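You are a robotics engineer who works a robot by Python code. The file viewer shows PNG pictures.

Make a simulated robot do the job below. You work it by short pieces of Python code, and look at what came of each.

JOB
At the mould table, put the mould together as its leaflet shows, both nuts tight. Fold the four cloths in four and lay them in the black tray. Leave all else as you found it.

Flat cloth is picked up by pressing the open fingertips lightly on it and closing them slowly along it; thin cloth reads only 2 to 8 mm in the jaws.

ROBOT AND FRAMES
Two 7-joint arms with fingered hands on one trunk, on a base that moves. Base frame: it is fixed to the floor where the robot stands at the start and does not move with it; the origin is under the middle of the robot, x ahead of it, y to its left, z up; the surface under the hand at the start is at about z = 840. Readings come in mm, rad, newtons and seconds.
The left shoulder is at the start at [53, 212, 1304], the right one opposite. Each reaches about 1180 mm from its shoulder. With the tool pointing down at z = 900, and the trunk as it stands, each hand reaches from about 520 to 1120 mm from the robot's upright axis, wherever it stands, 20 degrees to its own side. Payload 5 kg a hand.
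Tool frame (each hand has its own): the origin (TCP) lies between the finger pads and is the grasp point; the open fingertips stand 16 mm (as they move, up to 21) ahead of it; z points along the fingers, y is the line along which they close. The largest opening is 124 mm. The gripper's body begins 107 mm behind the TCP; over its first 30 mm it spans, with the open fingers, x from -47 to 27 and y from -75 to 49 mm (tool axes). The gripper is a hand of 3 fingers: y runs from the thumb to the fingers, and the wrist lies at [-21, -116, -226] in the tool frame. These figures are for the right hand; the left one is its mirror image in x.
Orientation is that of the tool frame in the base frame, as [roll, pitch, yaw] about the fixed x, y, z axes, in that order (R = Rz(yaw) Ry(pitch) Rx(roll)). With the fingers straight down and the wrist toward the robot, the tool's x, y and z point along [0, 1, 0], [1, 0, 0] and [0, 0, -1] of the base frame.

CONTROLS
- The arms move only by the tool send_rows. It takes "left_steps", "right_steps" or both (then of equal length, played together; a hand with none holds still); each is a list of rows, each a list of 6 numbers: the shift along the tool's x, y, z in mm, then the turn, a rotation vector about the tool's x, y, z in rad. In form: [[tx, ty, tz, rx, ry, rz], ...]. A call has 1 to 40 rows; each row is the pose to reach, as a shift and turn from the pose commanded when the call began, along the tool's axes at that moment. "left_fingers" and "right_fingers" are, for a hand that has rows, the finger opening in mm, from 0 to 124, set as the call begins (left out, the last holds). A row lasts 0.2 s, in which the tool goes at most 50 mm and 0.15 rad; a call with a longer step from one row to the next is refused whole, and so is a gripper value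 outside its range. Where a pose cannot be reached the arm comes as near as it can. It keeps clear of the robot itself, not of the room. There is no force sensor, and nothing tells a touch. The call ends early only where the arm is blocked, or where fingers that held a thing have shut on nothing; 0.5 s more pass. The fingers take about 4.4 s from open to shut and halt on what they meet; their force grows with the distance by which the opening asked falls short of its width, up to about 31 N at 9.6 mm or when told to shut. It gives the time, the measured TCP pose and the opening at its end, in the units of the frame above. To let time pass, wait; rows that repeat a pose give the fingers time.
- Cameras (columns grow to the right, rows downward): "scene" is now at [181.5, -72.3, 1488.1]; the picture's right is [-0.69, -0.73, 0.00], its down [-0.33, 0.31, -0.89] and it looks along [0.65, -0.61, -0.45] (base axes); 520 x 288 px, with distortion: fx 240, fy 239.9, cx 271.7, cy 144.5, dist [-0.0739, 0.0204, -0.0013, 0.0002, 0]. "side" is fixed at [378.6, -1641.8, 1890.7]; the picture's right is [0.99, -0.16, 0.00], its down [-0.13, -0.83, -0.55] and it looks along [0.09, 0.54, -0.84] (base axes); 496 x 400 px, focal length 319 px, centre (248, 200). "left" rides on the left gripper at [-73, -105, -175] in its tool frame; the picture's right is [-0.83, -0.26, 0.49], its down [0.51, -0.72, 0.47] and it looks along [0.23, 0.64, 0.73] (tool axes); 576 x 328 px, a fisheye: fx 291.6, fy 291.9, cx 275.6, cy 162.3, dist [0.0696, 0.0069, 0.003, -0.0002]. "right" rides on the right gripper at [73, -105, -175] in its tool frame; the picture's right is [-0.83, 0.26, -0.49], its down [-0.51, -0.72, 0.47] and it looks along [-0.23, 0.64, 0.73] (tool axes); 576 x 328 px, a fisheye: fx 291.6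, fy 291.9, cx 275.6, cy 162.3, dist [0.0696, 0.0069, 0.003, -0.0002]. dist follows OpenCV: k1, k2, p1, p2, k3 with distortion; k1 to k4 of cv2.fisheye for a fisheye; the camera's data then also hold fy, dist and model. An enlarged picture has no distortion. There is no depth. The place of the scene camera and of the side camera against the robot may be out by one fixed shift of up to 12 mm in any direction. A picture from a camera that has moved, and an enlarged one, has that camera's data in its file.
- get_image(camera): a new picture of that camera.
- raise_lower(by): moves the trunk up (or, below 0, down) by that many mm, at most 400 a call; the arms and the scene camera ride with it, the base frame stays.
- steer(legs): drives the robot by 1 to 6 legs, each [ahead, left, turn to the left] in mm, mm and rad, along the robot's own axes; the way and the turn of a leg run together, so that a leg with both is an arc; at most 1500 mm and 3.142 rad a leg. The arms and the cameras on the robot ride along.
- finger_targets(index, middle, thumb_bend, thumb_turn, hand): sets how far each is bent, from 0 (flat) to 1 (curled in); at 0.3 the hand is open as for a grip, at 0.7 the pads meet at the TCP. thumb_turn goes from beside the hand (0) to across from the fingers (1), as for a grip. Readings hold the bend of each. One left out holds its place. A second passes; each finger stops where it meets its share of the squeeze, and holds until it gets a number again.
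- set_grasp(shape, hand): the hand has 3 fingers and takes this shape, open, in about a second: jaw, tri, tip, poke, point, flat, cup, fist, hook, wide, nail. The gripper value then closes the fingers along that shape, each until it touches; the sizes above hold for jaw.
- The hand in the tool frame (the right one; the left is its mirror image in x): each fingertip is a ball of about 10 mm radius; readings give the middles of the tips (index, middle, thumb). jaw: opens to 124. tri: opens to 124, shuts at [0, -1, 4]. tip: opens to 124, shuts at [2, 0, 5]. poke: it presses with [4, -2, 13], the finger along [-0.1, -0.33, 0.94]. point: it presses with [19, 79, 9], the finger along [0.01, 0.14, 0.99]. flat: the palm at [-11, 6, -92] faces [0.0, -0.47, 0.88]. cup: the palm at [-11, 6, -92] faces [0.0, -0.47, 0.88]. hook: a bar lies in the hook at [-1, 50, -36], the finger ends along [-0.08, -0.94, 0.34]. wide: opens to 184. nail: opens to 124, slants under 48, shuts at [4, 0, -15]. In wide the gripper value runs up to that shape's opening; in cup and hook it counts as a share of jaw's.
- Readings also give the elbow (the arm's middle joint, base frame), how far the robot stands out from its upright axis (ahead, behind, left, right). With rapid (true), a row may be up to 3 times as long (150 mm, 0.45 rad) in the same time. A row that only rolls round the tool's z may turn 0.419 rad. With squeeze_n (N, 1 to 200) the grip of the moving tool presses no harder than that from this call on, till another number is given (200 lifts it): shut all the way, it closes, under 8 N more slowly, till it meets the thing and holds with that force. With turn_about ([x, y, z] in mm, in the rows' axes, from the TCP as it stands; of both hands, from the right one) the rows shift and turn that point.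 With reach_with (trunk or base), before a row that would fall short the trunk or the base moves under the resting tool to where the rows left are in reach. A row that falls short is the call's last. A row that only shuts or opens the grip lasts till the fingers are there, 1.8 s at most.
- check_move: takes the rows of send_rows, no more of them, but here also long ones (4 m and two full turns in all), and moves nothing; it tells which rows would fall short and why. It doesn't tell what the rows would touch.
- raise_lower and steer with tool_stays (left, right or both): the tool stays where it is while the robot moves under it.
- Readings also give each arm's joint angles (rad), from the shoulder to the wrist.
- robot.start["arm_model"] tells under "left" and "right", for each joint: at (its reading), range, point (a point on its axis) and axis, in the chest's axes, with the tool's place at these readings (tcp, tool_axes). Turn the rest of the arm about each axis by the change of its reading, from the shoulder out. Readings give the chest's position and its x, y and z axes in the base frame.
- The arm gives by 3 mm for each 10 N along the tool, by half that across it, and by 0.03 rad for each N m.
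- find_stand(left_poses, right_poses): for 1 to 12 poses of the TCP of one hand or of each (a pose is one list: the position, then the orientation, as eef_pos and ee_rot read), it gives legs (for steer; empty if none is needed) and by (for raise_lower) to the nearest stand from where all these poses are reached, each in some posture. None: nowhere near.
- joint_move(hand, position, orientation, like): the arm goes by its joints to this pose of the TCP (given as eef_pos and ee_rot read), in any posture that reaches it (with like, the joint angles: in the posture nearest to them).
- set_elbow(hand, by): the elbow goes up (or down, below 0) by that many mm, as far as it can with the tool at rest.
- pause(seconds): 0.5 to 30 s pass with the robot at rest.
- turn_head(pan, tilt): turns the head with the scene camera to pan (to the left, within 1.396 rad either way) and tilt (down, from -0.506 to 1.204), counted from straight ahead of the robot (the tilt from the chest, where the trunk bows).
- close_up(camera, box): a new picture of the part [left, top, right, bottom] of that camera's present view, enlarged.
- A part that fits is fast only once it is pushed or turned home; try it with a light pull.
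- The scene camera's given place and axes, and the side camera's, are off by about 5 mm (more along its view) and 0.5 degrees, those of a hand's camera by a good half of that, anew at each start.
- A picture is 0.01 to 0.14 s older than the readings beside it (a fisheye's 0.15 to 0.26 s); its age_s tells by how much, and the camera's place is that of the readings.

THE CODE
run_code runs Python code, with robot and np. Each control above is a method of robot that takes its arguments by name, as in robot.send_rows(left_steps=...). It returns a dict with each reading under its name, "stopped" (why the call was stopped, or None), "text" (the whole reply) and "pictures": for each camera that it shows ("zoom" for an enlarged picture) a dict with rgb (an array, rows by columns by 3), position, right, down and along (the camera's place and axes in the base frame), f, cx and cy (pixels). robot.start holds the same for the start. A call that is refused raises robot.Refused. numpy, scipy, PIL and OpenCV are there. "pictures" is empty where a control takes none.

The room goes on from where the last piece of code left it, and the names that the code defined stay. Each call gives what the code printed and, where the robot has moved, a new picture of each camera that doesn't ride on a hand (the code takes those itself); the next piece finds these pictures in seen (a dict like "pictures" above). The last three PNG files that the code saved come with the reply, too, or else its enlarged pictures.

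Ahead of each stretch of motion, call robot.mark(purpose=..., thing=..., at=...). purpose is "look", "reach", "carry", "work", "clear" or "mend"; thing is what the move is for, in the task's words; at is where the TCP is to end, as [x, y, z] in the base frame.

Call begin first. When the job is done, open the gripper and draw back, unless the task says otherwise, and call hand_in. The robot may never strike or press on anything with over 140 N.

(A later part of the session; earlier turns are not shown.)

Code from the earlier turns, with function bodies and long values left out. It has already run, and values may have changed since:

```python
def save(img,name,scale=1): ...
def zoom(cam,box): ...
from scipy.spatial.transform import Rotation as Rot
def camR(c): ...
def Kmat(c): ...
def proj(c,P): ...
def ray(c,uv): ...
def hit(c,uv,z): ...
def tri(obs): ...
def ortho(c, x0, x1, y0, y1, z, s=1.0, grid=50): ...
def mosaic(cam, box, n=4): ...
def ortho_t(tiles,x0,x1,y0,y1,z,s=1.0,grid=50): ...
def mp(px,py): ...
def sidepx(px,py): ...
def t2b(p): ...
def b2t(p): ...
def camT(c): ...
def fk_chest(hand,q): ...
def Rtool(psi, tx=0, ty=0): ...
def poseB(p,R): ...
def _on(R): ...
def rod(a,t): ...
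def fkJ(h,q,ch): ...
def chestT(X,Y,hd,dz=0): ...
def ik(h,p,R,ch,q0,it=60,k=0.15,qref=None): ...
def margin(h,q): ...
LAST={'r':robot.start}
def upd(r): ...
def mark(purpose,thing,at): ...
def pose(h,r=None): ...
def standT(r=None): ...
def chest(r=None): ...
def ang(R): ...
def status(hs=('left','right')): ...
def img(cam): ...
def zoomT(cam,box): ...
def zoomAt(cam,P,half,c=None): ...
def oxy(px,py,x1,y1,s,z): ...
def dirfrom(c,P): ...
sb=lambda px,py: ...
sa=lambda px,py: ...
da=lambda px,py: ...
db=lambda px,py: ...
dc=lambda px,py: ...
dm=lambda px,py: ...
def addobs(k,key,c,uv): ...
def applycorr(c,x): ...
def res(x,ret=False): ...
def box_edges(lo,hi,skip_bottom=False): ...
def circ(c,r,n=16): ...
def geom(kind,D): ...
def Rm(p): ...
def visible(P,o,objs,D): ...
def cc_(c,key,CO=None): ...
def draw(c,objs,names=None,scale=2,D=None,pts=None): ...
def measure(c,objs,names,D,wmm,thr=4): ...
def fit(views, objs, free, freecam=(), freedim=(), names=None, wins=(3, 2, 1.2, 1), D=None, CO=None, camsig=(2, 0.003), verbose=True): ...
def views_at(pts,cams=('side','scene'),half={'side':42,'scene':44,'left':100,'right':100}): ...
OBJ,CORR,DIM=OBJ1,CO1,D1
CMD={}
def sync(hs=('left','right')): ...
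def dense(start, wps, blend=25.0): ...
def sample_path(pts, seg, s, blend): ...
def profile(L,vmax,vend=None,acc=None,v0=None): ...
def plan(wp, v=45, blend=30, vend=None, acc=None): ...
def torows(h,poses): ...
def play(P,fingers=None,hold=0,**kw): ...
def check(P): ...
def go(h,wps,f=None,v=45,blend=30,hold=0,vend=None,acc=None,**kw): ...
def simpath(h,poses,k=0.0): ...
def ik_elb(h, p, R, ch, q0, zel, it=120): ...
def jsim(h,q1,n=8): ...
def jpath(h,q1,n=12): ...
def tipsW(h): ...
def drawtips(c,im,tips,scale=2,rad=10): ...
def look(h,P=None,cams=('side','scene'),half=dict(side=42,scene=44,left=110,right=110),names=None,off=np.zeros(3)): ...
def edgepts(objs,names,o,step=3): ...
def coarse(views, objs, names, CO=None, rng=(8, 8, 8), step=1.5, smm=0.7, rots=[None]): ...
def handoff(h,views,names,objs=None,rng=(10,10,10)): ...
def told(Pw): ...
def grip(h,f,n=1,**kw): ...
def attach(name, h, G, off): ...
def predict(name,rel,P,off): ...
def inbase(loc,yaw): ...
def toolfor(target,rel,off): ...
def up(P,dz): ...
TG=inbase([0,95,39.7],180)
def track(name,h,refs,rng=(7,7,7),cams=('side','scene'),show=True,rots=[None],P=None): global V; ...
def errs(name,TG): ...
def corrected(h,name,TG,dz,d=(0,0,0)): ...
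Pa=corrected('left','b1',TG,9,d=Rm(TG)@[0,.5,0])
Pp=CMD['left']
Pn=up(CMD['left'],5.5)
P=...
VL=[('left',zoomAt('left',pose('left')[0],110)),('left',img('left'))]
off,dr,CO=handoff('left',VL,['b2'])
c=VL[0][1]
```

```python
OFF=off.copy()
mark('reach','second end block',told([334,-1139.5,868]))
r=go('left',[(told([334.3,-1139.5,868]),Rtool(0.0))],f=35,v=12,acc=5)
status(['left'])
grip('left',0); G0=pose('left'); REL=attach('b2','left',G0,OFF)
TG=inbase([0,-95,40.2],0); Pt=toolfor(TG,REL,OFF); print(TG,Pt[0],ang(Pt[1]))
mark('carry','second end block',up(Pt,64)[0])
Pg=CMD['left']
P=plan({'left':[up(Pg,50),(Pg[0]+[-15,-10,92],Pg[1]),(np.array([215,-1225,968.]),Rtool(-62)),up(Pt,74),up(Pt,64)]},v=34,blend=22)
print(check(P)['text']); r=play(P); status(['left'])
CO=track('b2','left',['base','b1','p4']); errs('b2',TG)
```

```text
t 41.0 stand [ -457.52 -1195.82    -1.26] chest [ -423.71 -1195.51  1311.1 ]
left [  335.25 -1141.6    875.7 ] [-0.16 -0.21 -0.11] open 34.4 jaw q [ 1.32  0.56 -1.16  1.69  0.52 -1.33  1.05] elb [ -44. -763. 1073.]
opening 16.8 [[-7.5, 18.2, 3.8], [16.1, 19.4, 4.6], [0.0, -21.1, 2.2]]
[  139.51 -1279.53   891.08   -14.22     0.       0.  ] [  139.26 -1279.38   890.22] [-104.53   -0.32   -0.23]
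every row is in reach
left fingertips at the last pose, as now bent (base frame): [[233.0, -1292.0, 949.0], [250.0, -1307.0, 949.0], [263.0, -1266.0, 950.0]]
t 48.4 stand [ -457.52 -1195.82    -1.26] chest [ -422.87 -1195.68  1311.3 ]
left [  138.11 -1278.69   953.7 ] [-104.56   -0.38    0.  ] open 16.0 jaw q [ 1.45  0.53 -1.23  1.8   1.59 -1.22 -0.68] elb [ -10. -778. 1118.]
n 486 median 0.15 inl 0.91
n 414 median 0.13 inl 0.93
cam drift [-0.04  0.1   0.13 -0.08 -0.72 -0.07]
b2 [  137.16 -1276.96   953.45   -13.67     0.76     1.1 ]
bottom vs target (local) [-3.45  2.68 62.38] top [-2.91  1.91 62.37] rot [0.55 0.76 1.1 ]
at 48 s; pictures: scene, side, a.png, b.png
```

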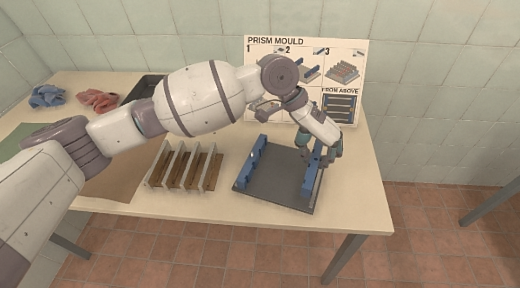

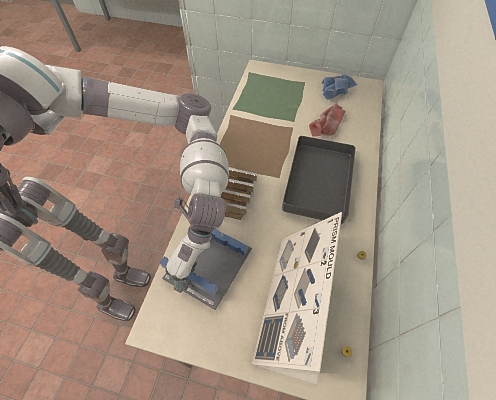

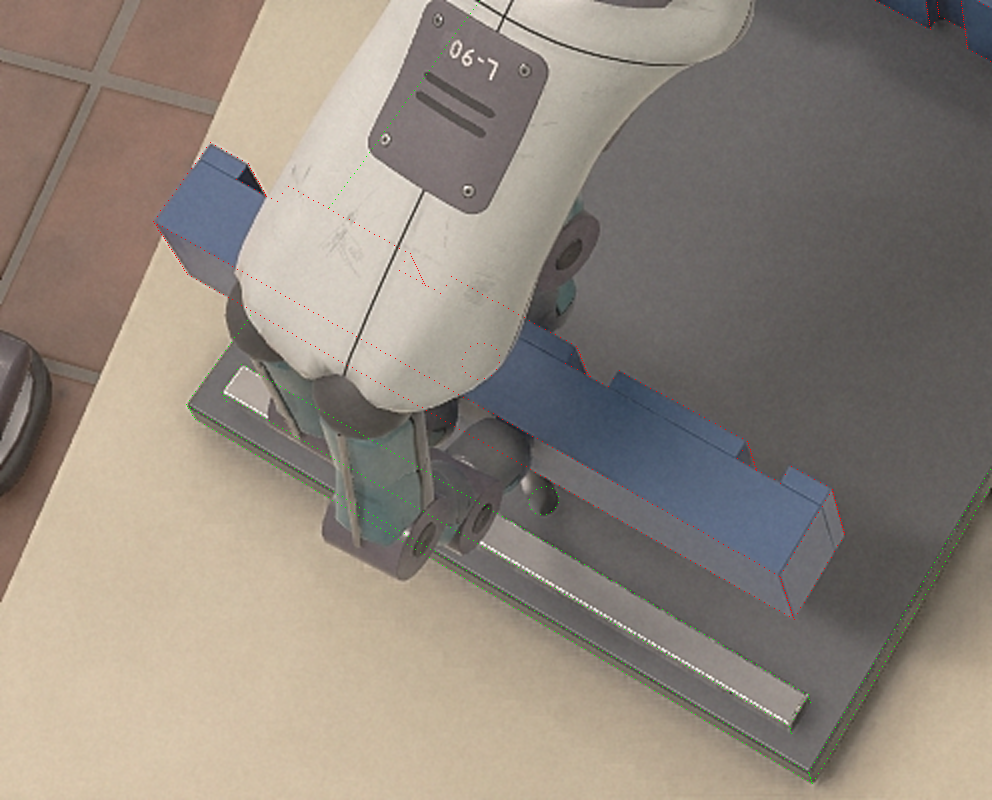

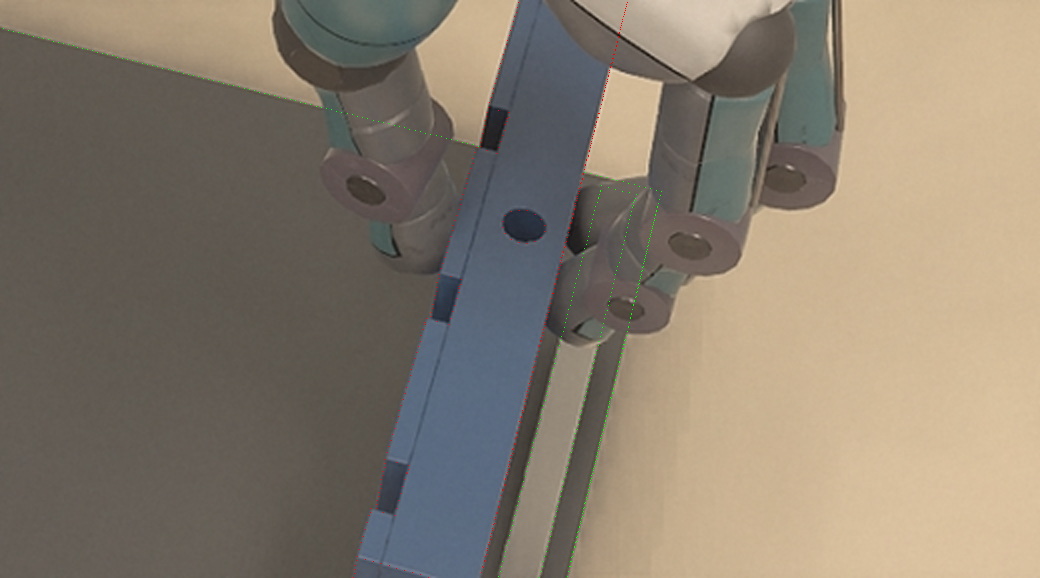

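```python
r=go('left',[corrected('left','b2',TG,58.5)],v=5,acc=4)
CO=track('b2','left',['base','b1','p4'],show=False); errs('b2',TG)
def lat(name,TG):
    p=OBJ[name][1]; return np.linalg.norm((p[:3]+Rm(p)@[0,0,-40]-TG[:3])[:2])
if lat('b2',TG)<1.6:
    mark('carry','second end block',Pt[0])
    Pa=corrected('left','b2',TG,56.5)
    r=go('left',[Pa,up(Pa,-10)],v=4,acc=3,blend=1)
    dzerr=pose('left')[0][2]-CMD['left'][0][2]; print('z err',dzerr)
    if dzerr<1.5: r=go('left',[up(Pa,-46)],v=9,acc=4)
    status(['left']); CO=track('b2','left',['base','b1','p4']); errs('b2',TG)
```

```text
n 463 median 0.15 inl 0.93
n 403 median 0.14 inl 0.88
cam drift [-0.15  0.12  0.12 -0.14 -0.49  0.05]
b2 [  138.6  -1279.81   949.9    -14.34    -0.33     0.32]
bottom vs target (local) [-0.58 -0.27 58.82] top [-0.81 -0.5  58.82] rot [-0.13 -0.33  0.32]
z err -0.22634800492448903
t 52.2 stand [ -457.52 -1195.82    -1.26] chest [ -422.02 -1195.85  1311.2 ]
left [  141.89 -1281.27   900.7 ] [-105.13   -1.58    0.52] open 15.8 jaw q [ 1.39  0.53 -1.24  1.75  1.56 -1.16 -0.77] elb [ -22. -781. 1091.]
n 395 median 0.15 inl 0.84
n 191 median 0.39 inl 0.64
cam drift [-0.56  0.06  0.01 -0.1  -0.21  0.19]
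b2 [  145.07 -1280.71   894.11   -14.85     0.38    -1.94]
bottom vs target (local) [ 5.4  -1.13  3.05] top [5.68 0.22 3.02] rot [-0.64  0.38 -1.94]
at 52 s; pictures: scene, side, a.png, b.png
```

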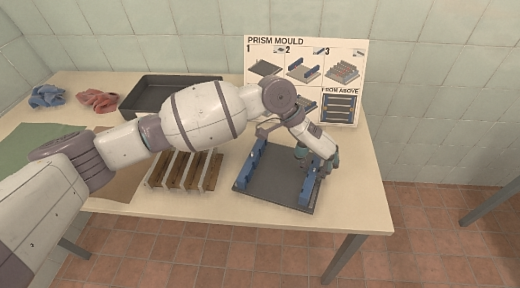

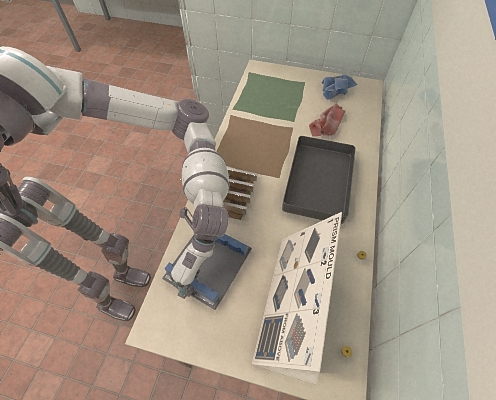

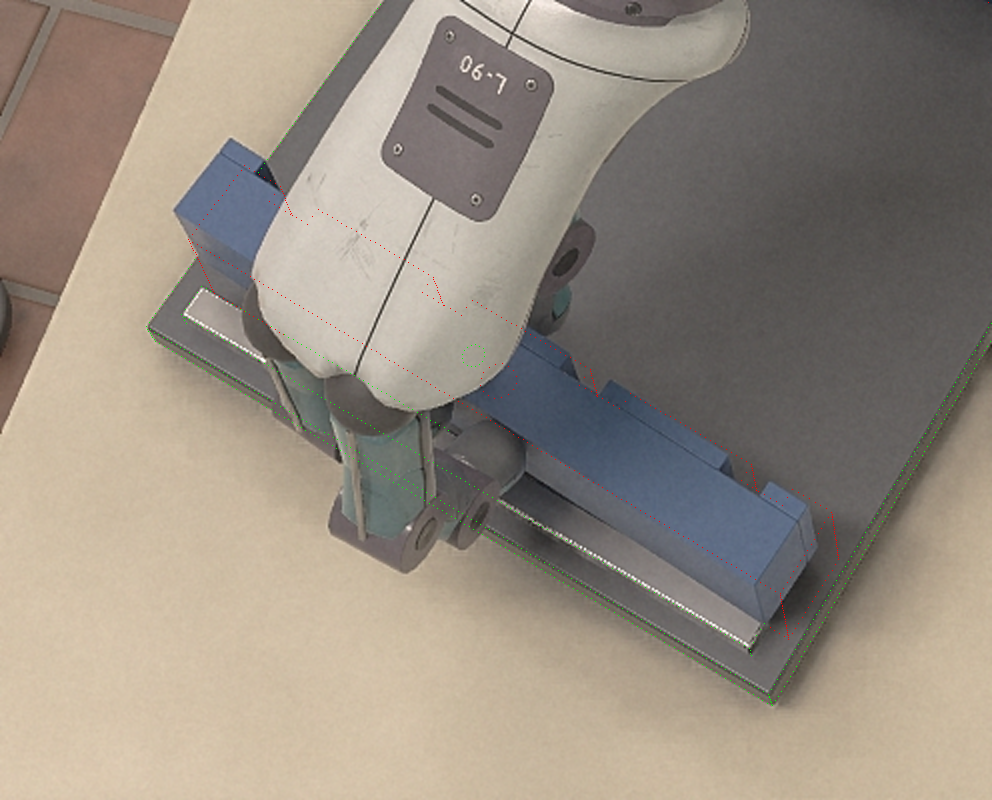

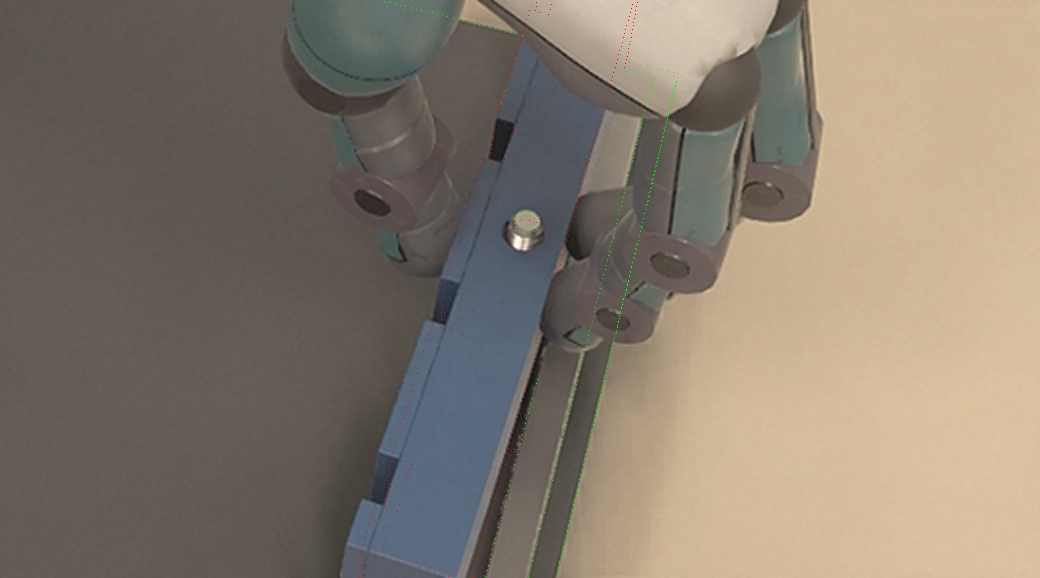

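```python
CO=track('b2','left',['base','b1','p4'],rng=(4,4,4),rots=[np.array([y,p_,0]) for y in(-5,-4,-3,-2,-1,0,1,2) for p_ in(-1.5,0,1.5)]); errs('b2',TG); print(LAST['r']['left_fingertips'])
```

```text
n 388 median 0.15 inl 0.86
n 399 median 0.17 inl 0.89
cam drift [-0.55  0.04  0.01 -0.08 -0.21  0.15]
b2 [  139.69 -1279.05   900.72   -16.59     1.04     0.21]
bottom vs target (local) [-0.66  0.69  9.64] top [0.06 0.51 9.64] rot [-2.37  1.04  0.21]
[[-8.9, 16.9, 5.4], [15.6, 19.1, 5.0], [0.2, -21.1, 2.9]]
at 52 s; pictures: a.png, b.png
```

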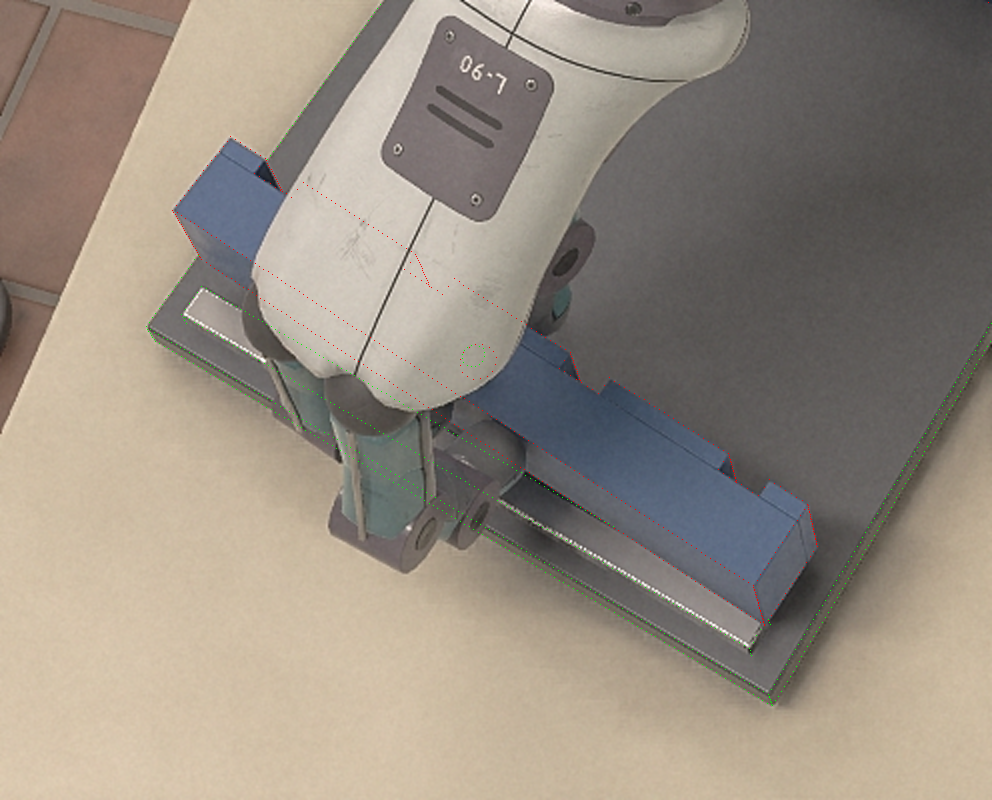

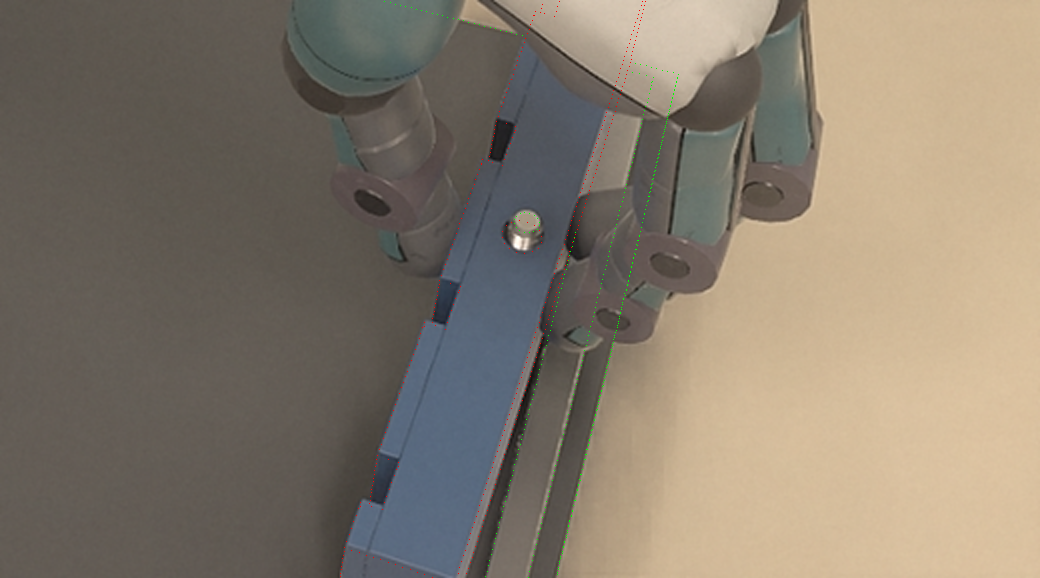

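```python
REL=attach('b2','left',pose('left'),OFF)
r=go('left',[corrected('left','b2',TG,9.0,d=Rm(TG)@[-0.3,.4,0])],v=6,acc=4)
CO=track('b2','left',['base','b1','p4'],rng=(3,3,3),rots=[np.array([y,0,0]) for y in(-2,-1,0,1,2)]); errs('b2',TG)
```

```text
n 466 median 0.15 inl 0.86
n 405 median 0.14 inl 0.89
cam drift [-0.22 -0.08  0.03  0.11 -0.11  2.87]
b2 [  139.46 -1278.91   900.92   -13.88    -0.15     0.18]
bottom vs target (local) [-0.09  0.71  9.84] top [-0.2   0.58  9.84] rot [ 0.33 -0.15  0.18]
at 53 s; pictures: scene, side, a.png, b.png
```

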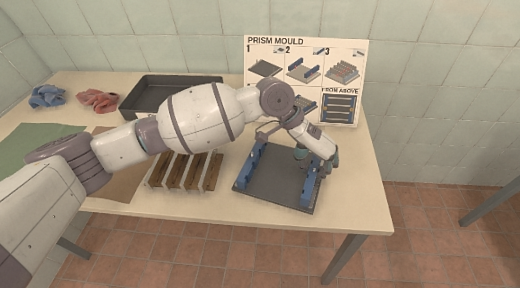

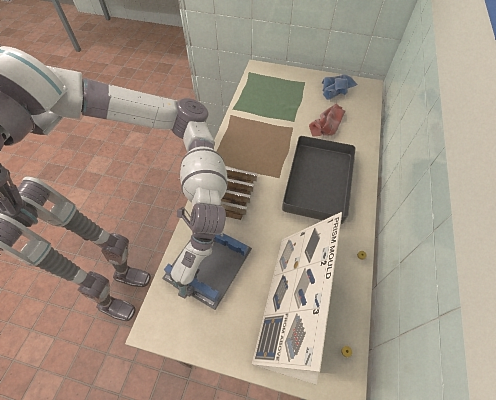

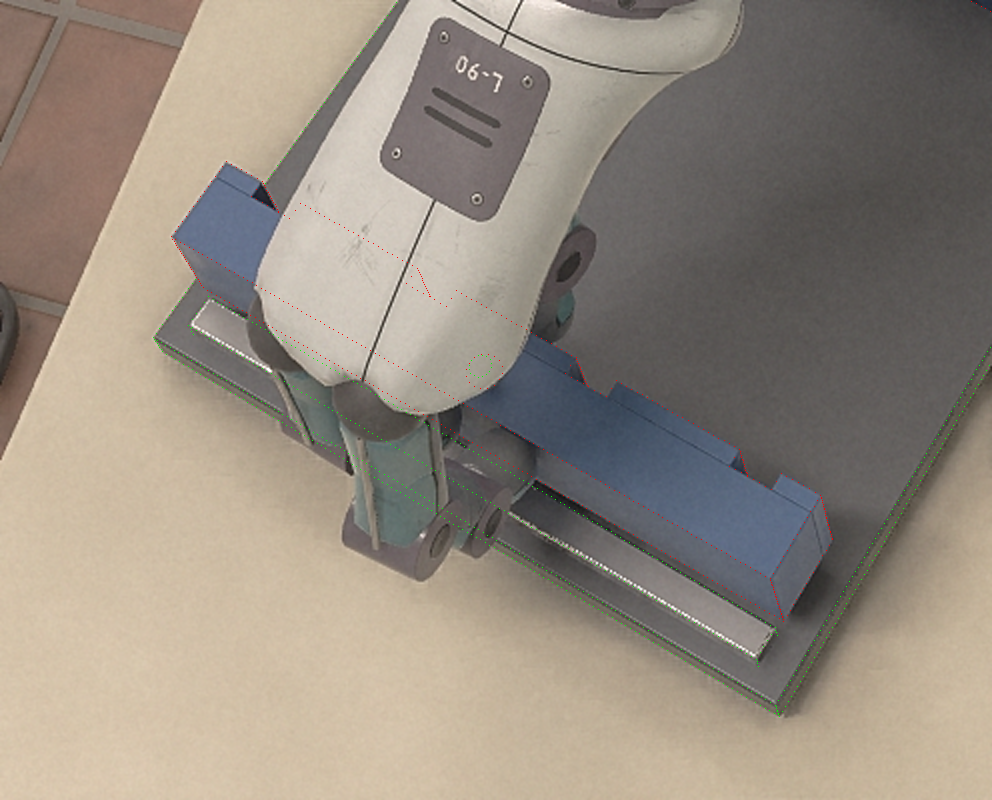

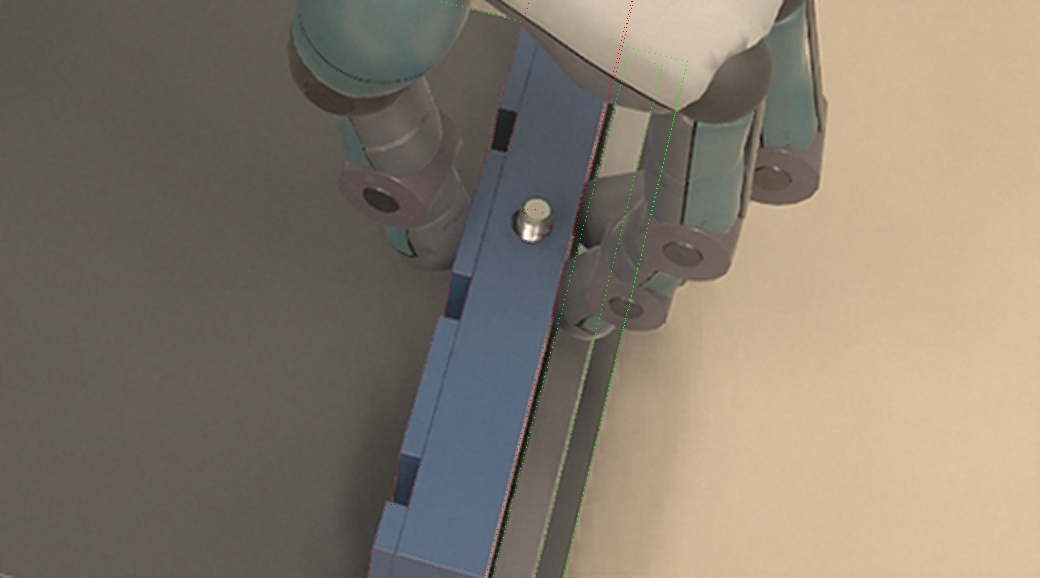

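```python
mark('work','second end block',Pt[0])
Pa=corrected('left','b2',TG,8.5,d=Rm(TG)@[0,.6,0])
r=go('left',[up(Pa,-4.5),(Pa[0]+[0,0,-8]+Rm(TG)@[0,-1.2,0],Pa[1]),(Pa[0]+[0,0,-12.5]+Rm(TG)@[0,-1.2,0],Pa[1])],v=3,acc=3,blend=1)
status(['left']); print(CMD['left'][0])
CO=track('b2','left',['base','b1','p4'],rng=(3,3,3),rots=[np.array([y,0,0]) for y in(-2,-1,0,1,2,3)]); errs('b2',TG)
```

```text
t 54.7 stand [ -457.52 -1195.82    -1.26] chest [ -423.58 -1195.56  1311.4 ]
left [  141.38 -1281.83   890.3 ] [-102.9    -1.98    1.43] open 16.0 jaw q [ 1.36  0.53 -1.24  1.76  1.52 -1.13 -0.74] elb [ -29. -777. 1084.]
[  142.17 -1283.13   887.57]
n 448 median 0.29 inl 0.79
n 368 median 0.16 inl 0.91
cam drift [-0.24  0.02  0.09  0.02 -0.49  0.09]
b2 [  139.31 -1280.1    890.92   -14.27    -0.13     0.73]
bottom vs target (local) [ 0.04 -0.1  -0.16] top [-0.05 -0.61 -0.16] rot [-0.05 -0.13  0.73]
at 55 s; pictures: scene, side, a.png, b.png
```

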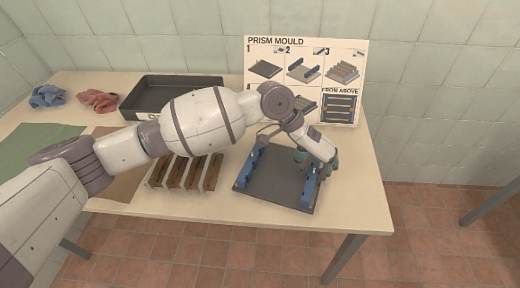

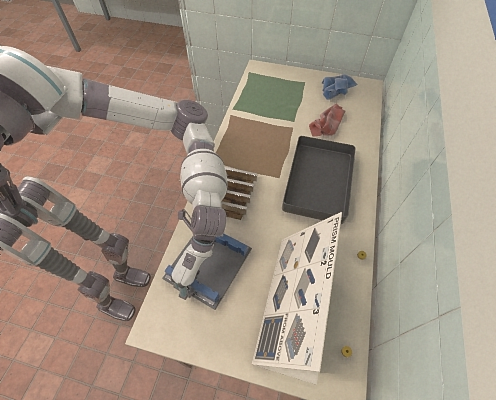

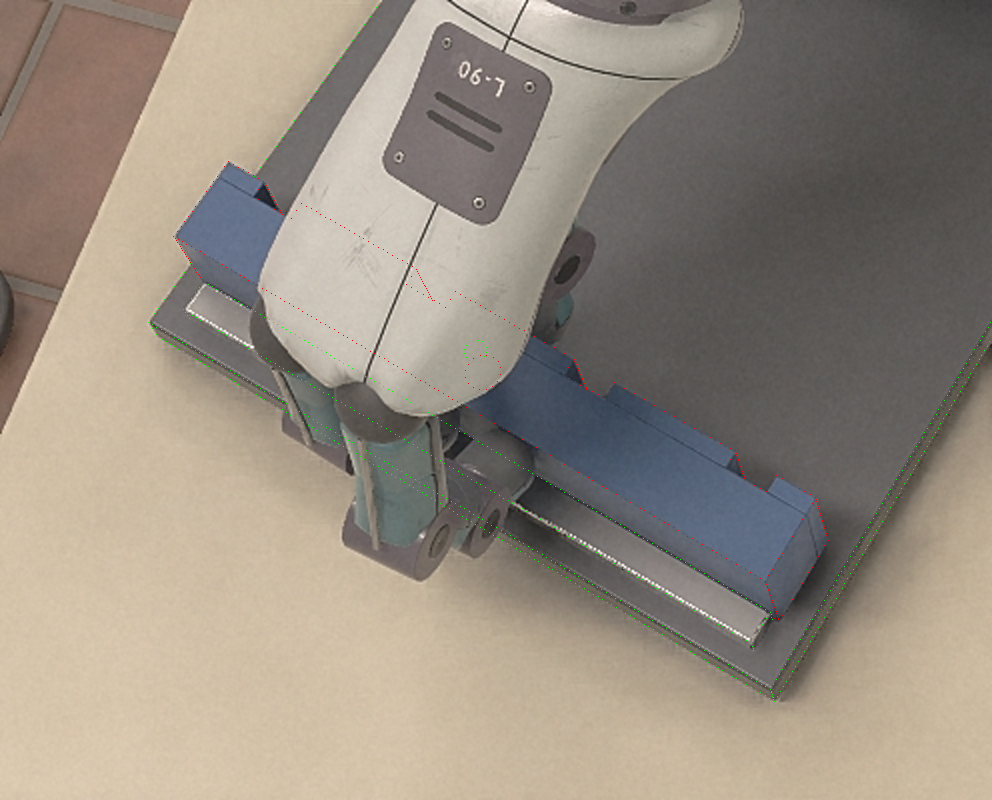

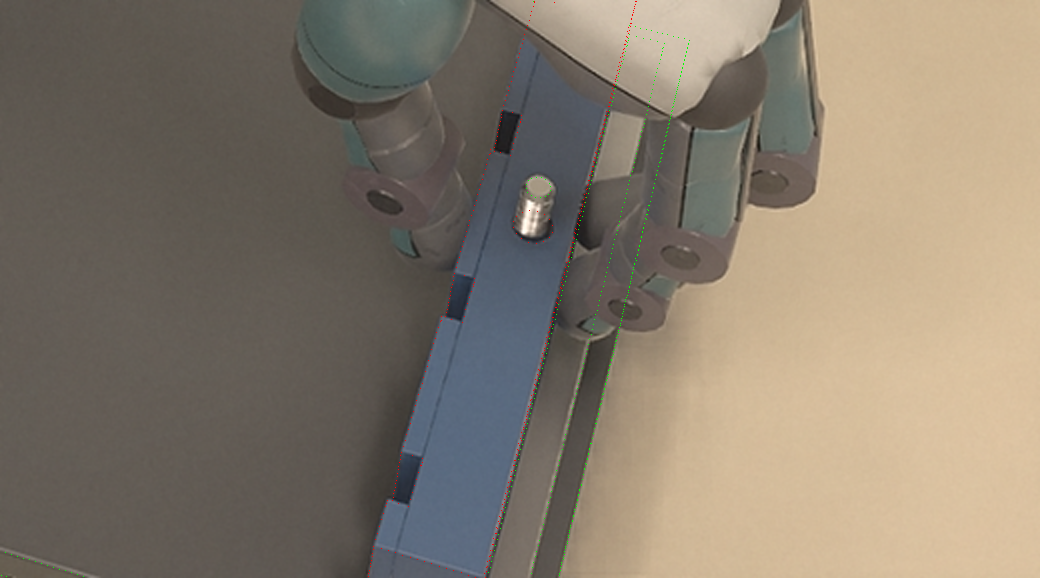

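```python
mark('clear','second end block',CMD['left'][0]+[0,0,60])
Pn=(pose('left')[0],CMD['left'][1])
r=play({'left':[Pn]},{'left':36})
pp=OBJ['p4'][1]
mark('reach','first plate',told([pp[0]-2,pp[1],908]))
P=plan({'left':[up(Pn,60),(told([pp[0]-2,pp[1]-10,950]),Rtool(-90)),(told([pp[0]-2,pp[1],908]),Rtool(-89.6))]},v=42,blend=25)
r=play(P); status(['left'])
VL=[('left',zoomAt('left',pose('left')[0],110)),('left',img('left'))]
off,dr,CO=handoff('left',VL,['p4','p3','b1']); print(off,dr)
c=VL[0][1]; save(drawtips(c,draw(cc_(c,'left',CO),OBJ),tipsW('left')),'c.png')
V=views_at([OBJ['base'][1][:3]+[0,0,25]],half=dict(side=56,scene=60))
ob,CO,_=fit(V,OBJ,{'b1':[0,1,2,3,5],'b2':[0,1,2,3,5],'base':[0,1,3]},names=['base','b1','b2'],wins=(1.5,1,.8))
for n in('base','b1','b2'): print(n,ob[n][1], Rm(ob['base'][1]).T@(ob[n][1][:3]-ob['base'][1][:3]))
for i,(k,c) in enumerate(V): save(draw(cc_(c,k,CO),ob),'ab'[i]+'.png')
```

```text
t 58.9 stand [ -457.52 -1195.82    -1.26] chest [ -423.49 -1195.52  1310.9 ]
left [ 153.81 -963.83  915.4 ] [-89.78  -0.21   0.23] open 35.0 jaw q [ 1.27  1.07 -1.08  1.85  1.78 -1.14 -0.97] elb [-181. -583. 1160.]
n 611 median 0.28 inl 0.75
[-2.69  0.57  1.45] [ 0.37 -0.04  0.23]
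n 2188 median 0.2 inl 0.81
base [  163.01 -1187.66   850.88   -14.34     0.       0.  ] [0. 0. 0.]
b1 [  186.15 -1095.32   891.6    165.72     0.16    -0.25] [-0.45 95.2  40.72]
b2 [  138.9  -1279.98   891.03   -14.18    -0.13     0.88] [ -0.5  -95.41  40.15]
at 59 s; pictures: scene, side, c.png, a.png, b.png
```

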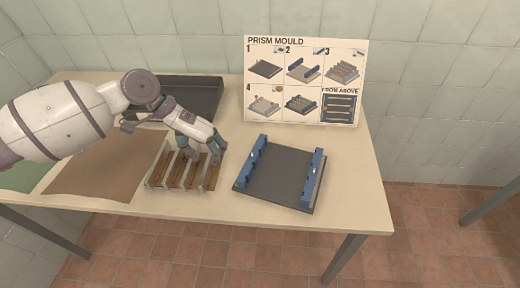

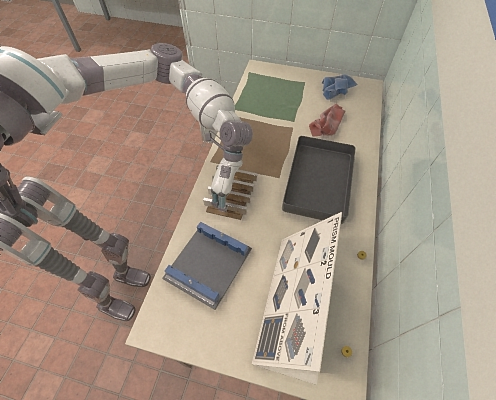

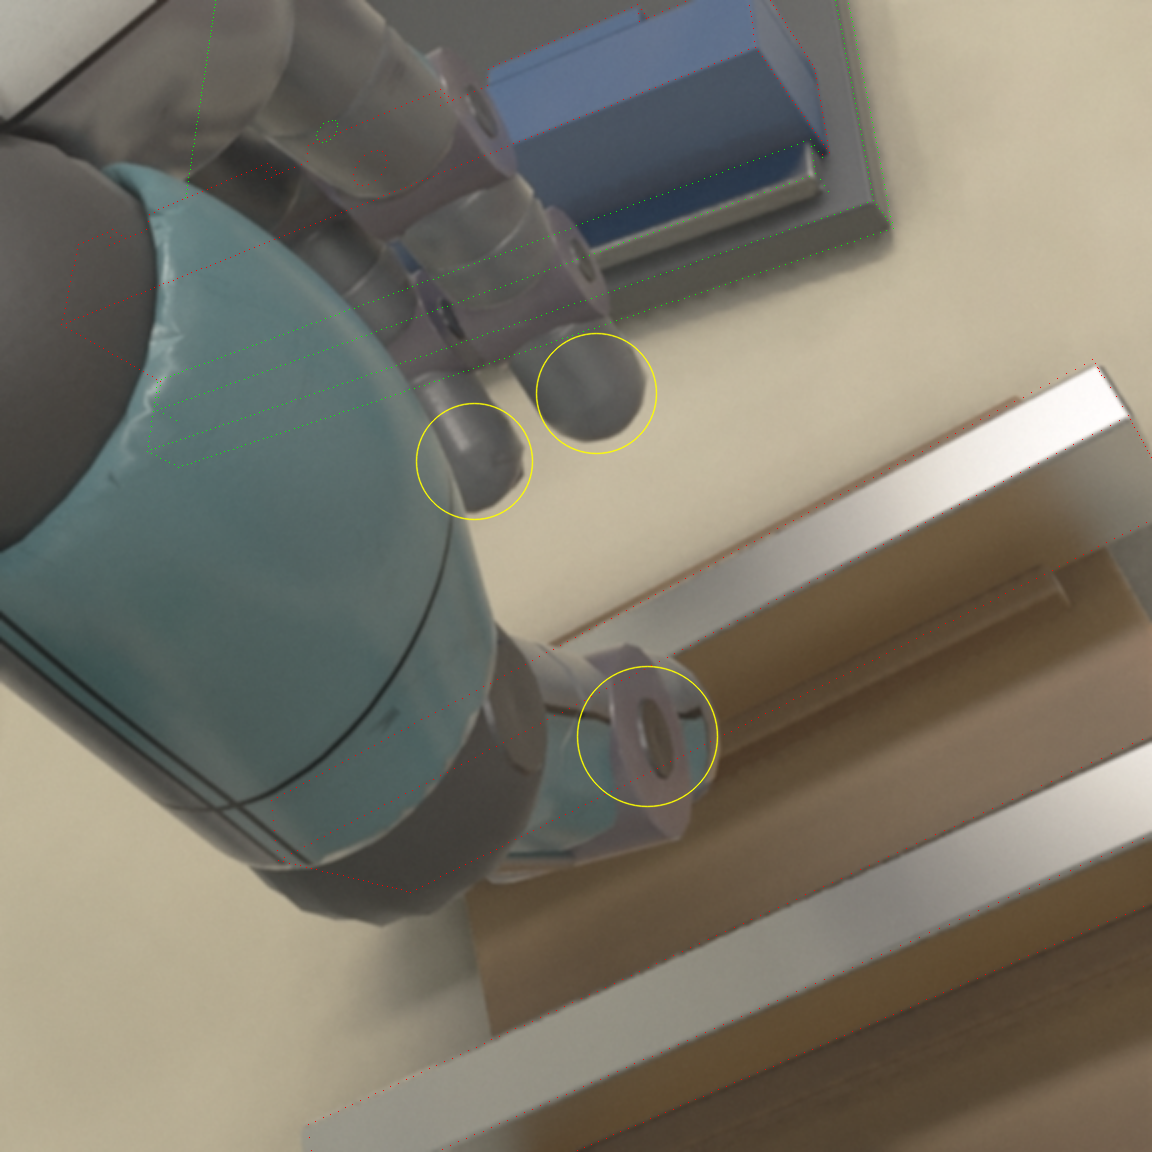

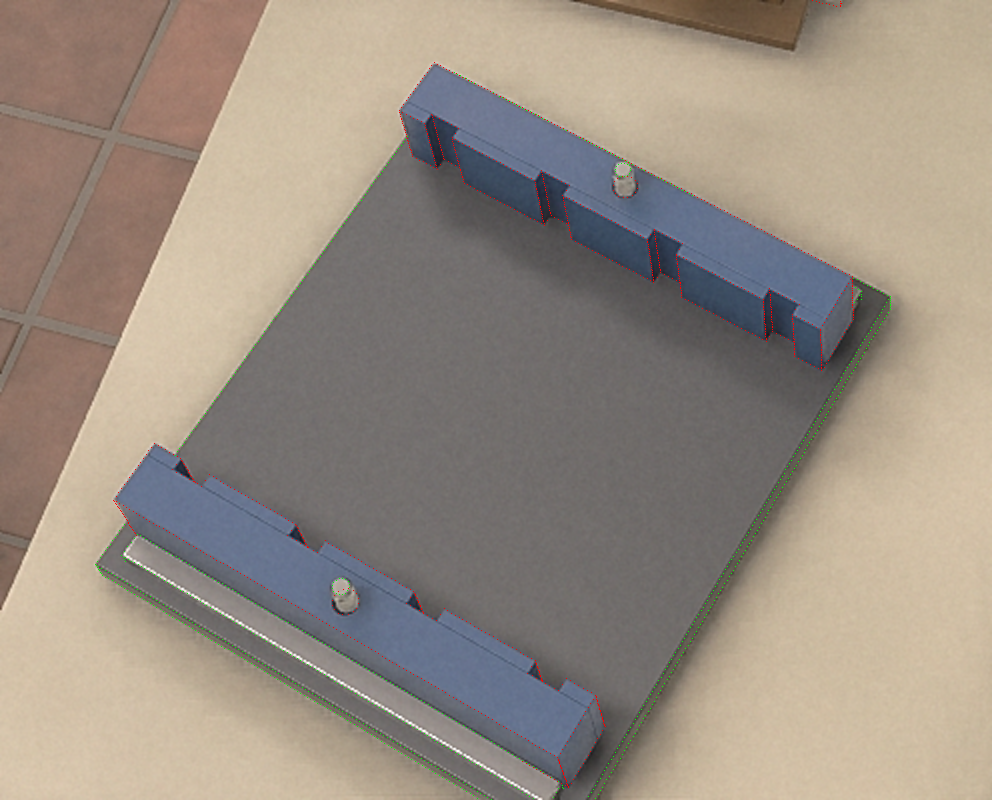

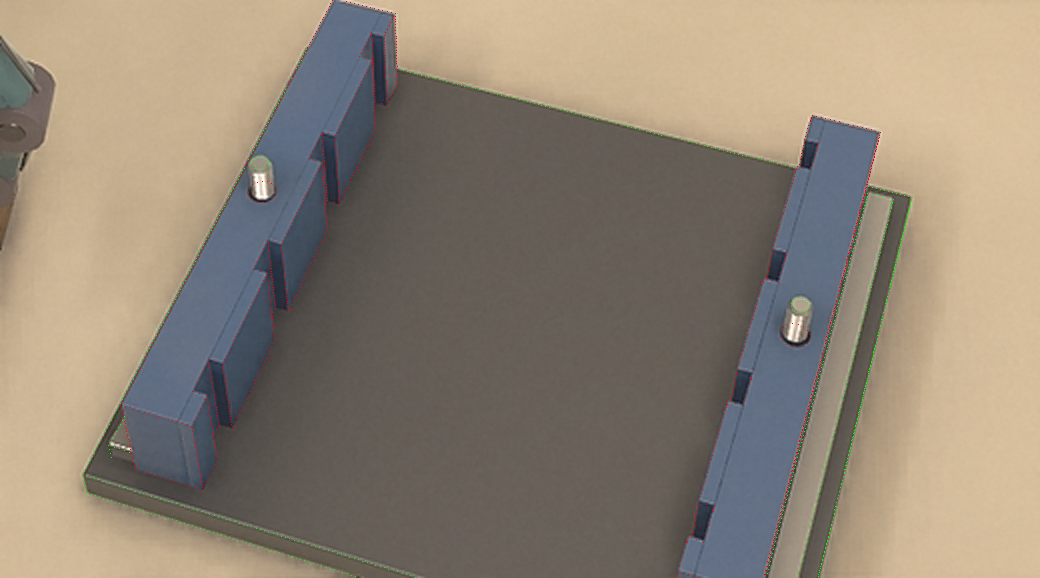

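```python
for n in('base','b1','b2'): OBJ[n]=ob[n]
V=look('left',off=off)
```

```text
at 59 s; pictures: a.png, b.png
```

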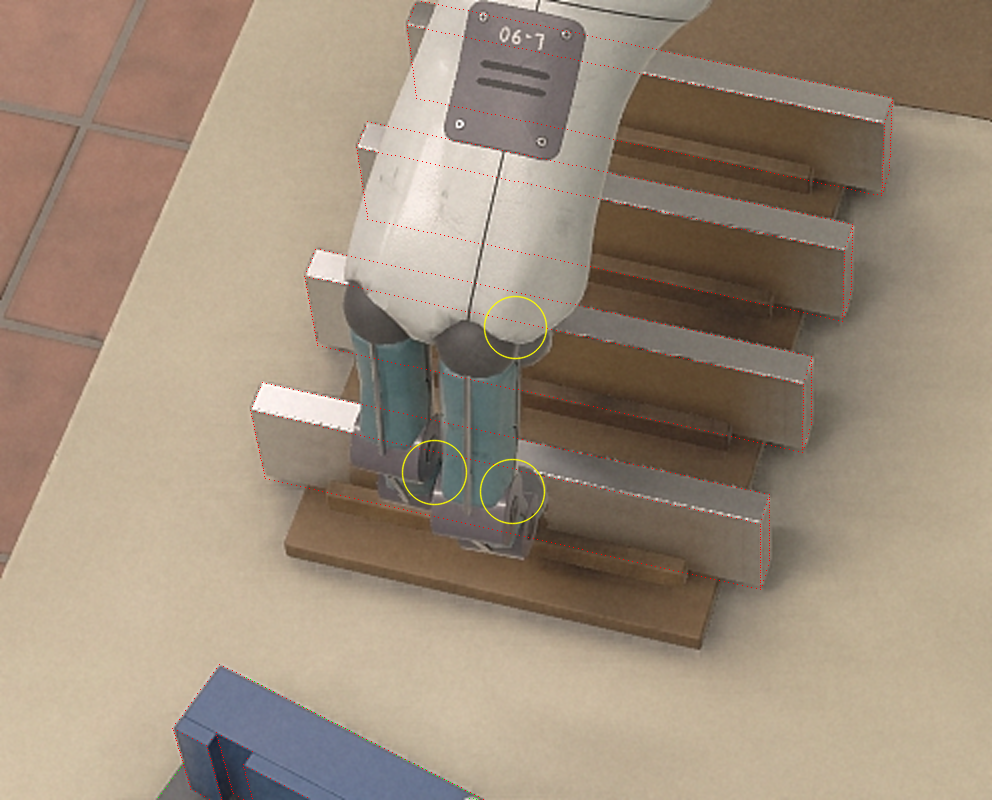

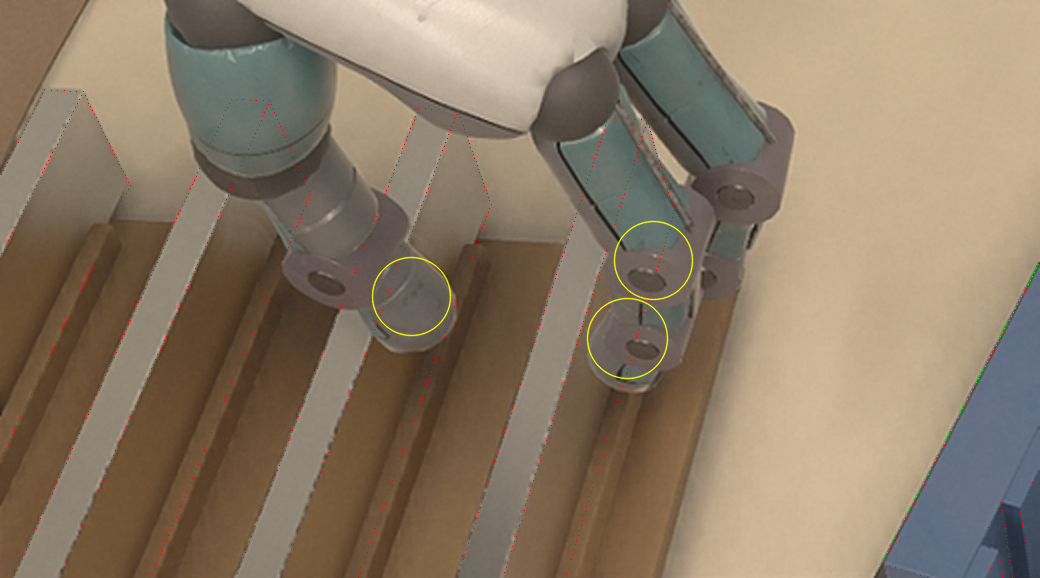

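```python
def handoff2(h,views,names,g0,dr0=(0,0,0),rng=(4,4,4),objs=None):
    objs=objs or OBJ; c=views[0][1]; CO={k:v.copy() for k,v in CORR.items()}; p,R=pose(h); Rc=camR(c)
    dR=Rot.from_rotvec(np.radians(dr0)); newpos=p+np.array(g0)+dR.apply(c['position']-p)
    CO[h]=np.r_[Rc.T@(newpos-c['position']),Rc.T@np.radians(dr0)]
    s,g,_=coarse(views,objs,names,CO,rng,step=1); CO[h][:3]+=Rc.T@(-g); print('score',round(s,2),g)
    _,CO,_=fit(views,objs,{},freecam=[h],names=names,wins=(1.5,1,.8),CO=CO,camsig=(3,0.003))
    b=applycorr(c,CO[h]); dR=camR(b)@Rc.T
    return b['position']+dR@(p-c['position'])-p, np.degrees(Rot.from_matrix(dR).as_rotvec()), CO
off,dr,CO=handoff2('left',VL,['p4','p3','b1','base'],[-2.5,2,-6],[.3,.6,.1]); print(off,dr)
c=VL[0][1]; save(drawtips(c,draw(cc_(c,'left',CO),OBJ),tipsW('left')),'c.png')
c=VL[1][1]; save(draw(cc_(c,'left',CO),OBJ),'a.png')
k,c=V[1]; cc=cc_(c,k); save(drawtips(cc,draw(cc,OBJ),[t+off for t in tipsW('left')]),'b.png')
```

```text
score 8.5 [-1.  2. -4.]
n 908 median 0.37 inl 0.61
[-1.96  0.26  0.54] [0.52 0.79 0.18]
at 59 s; pictures: c.png, a.png, b.png
```

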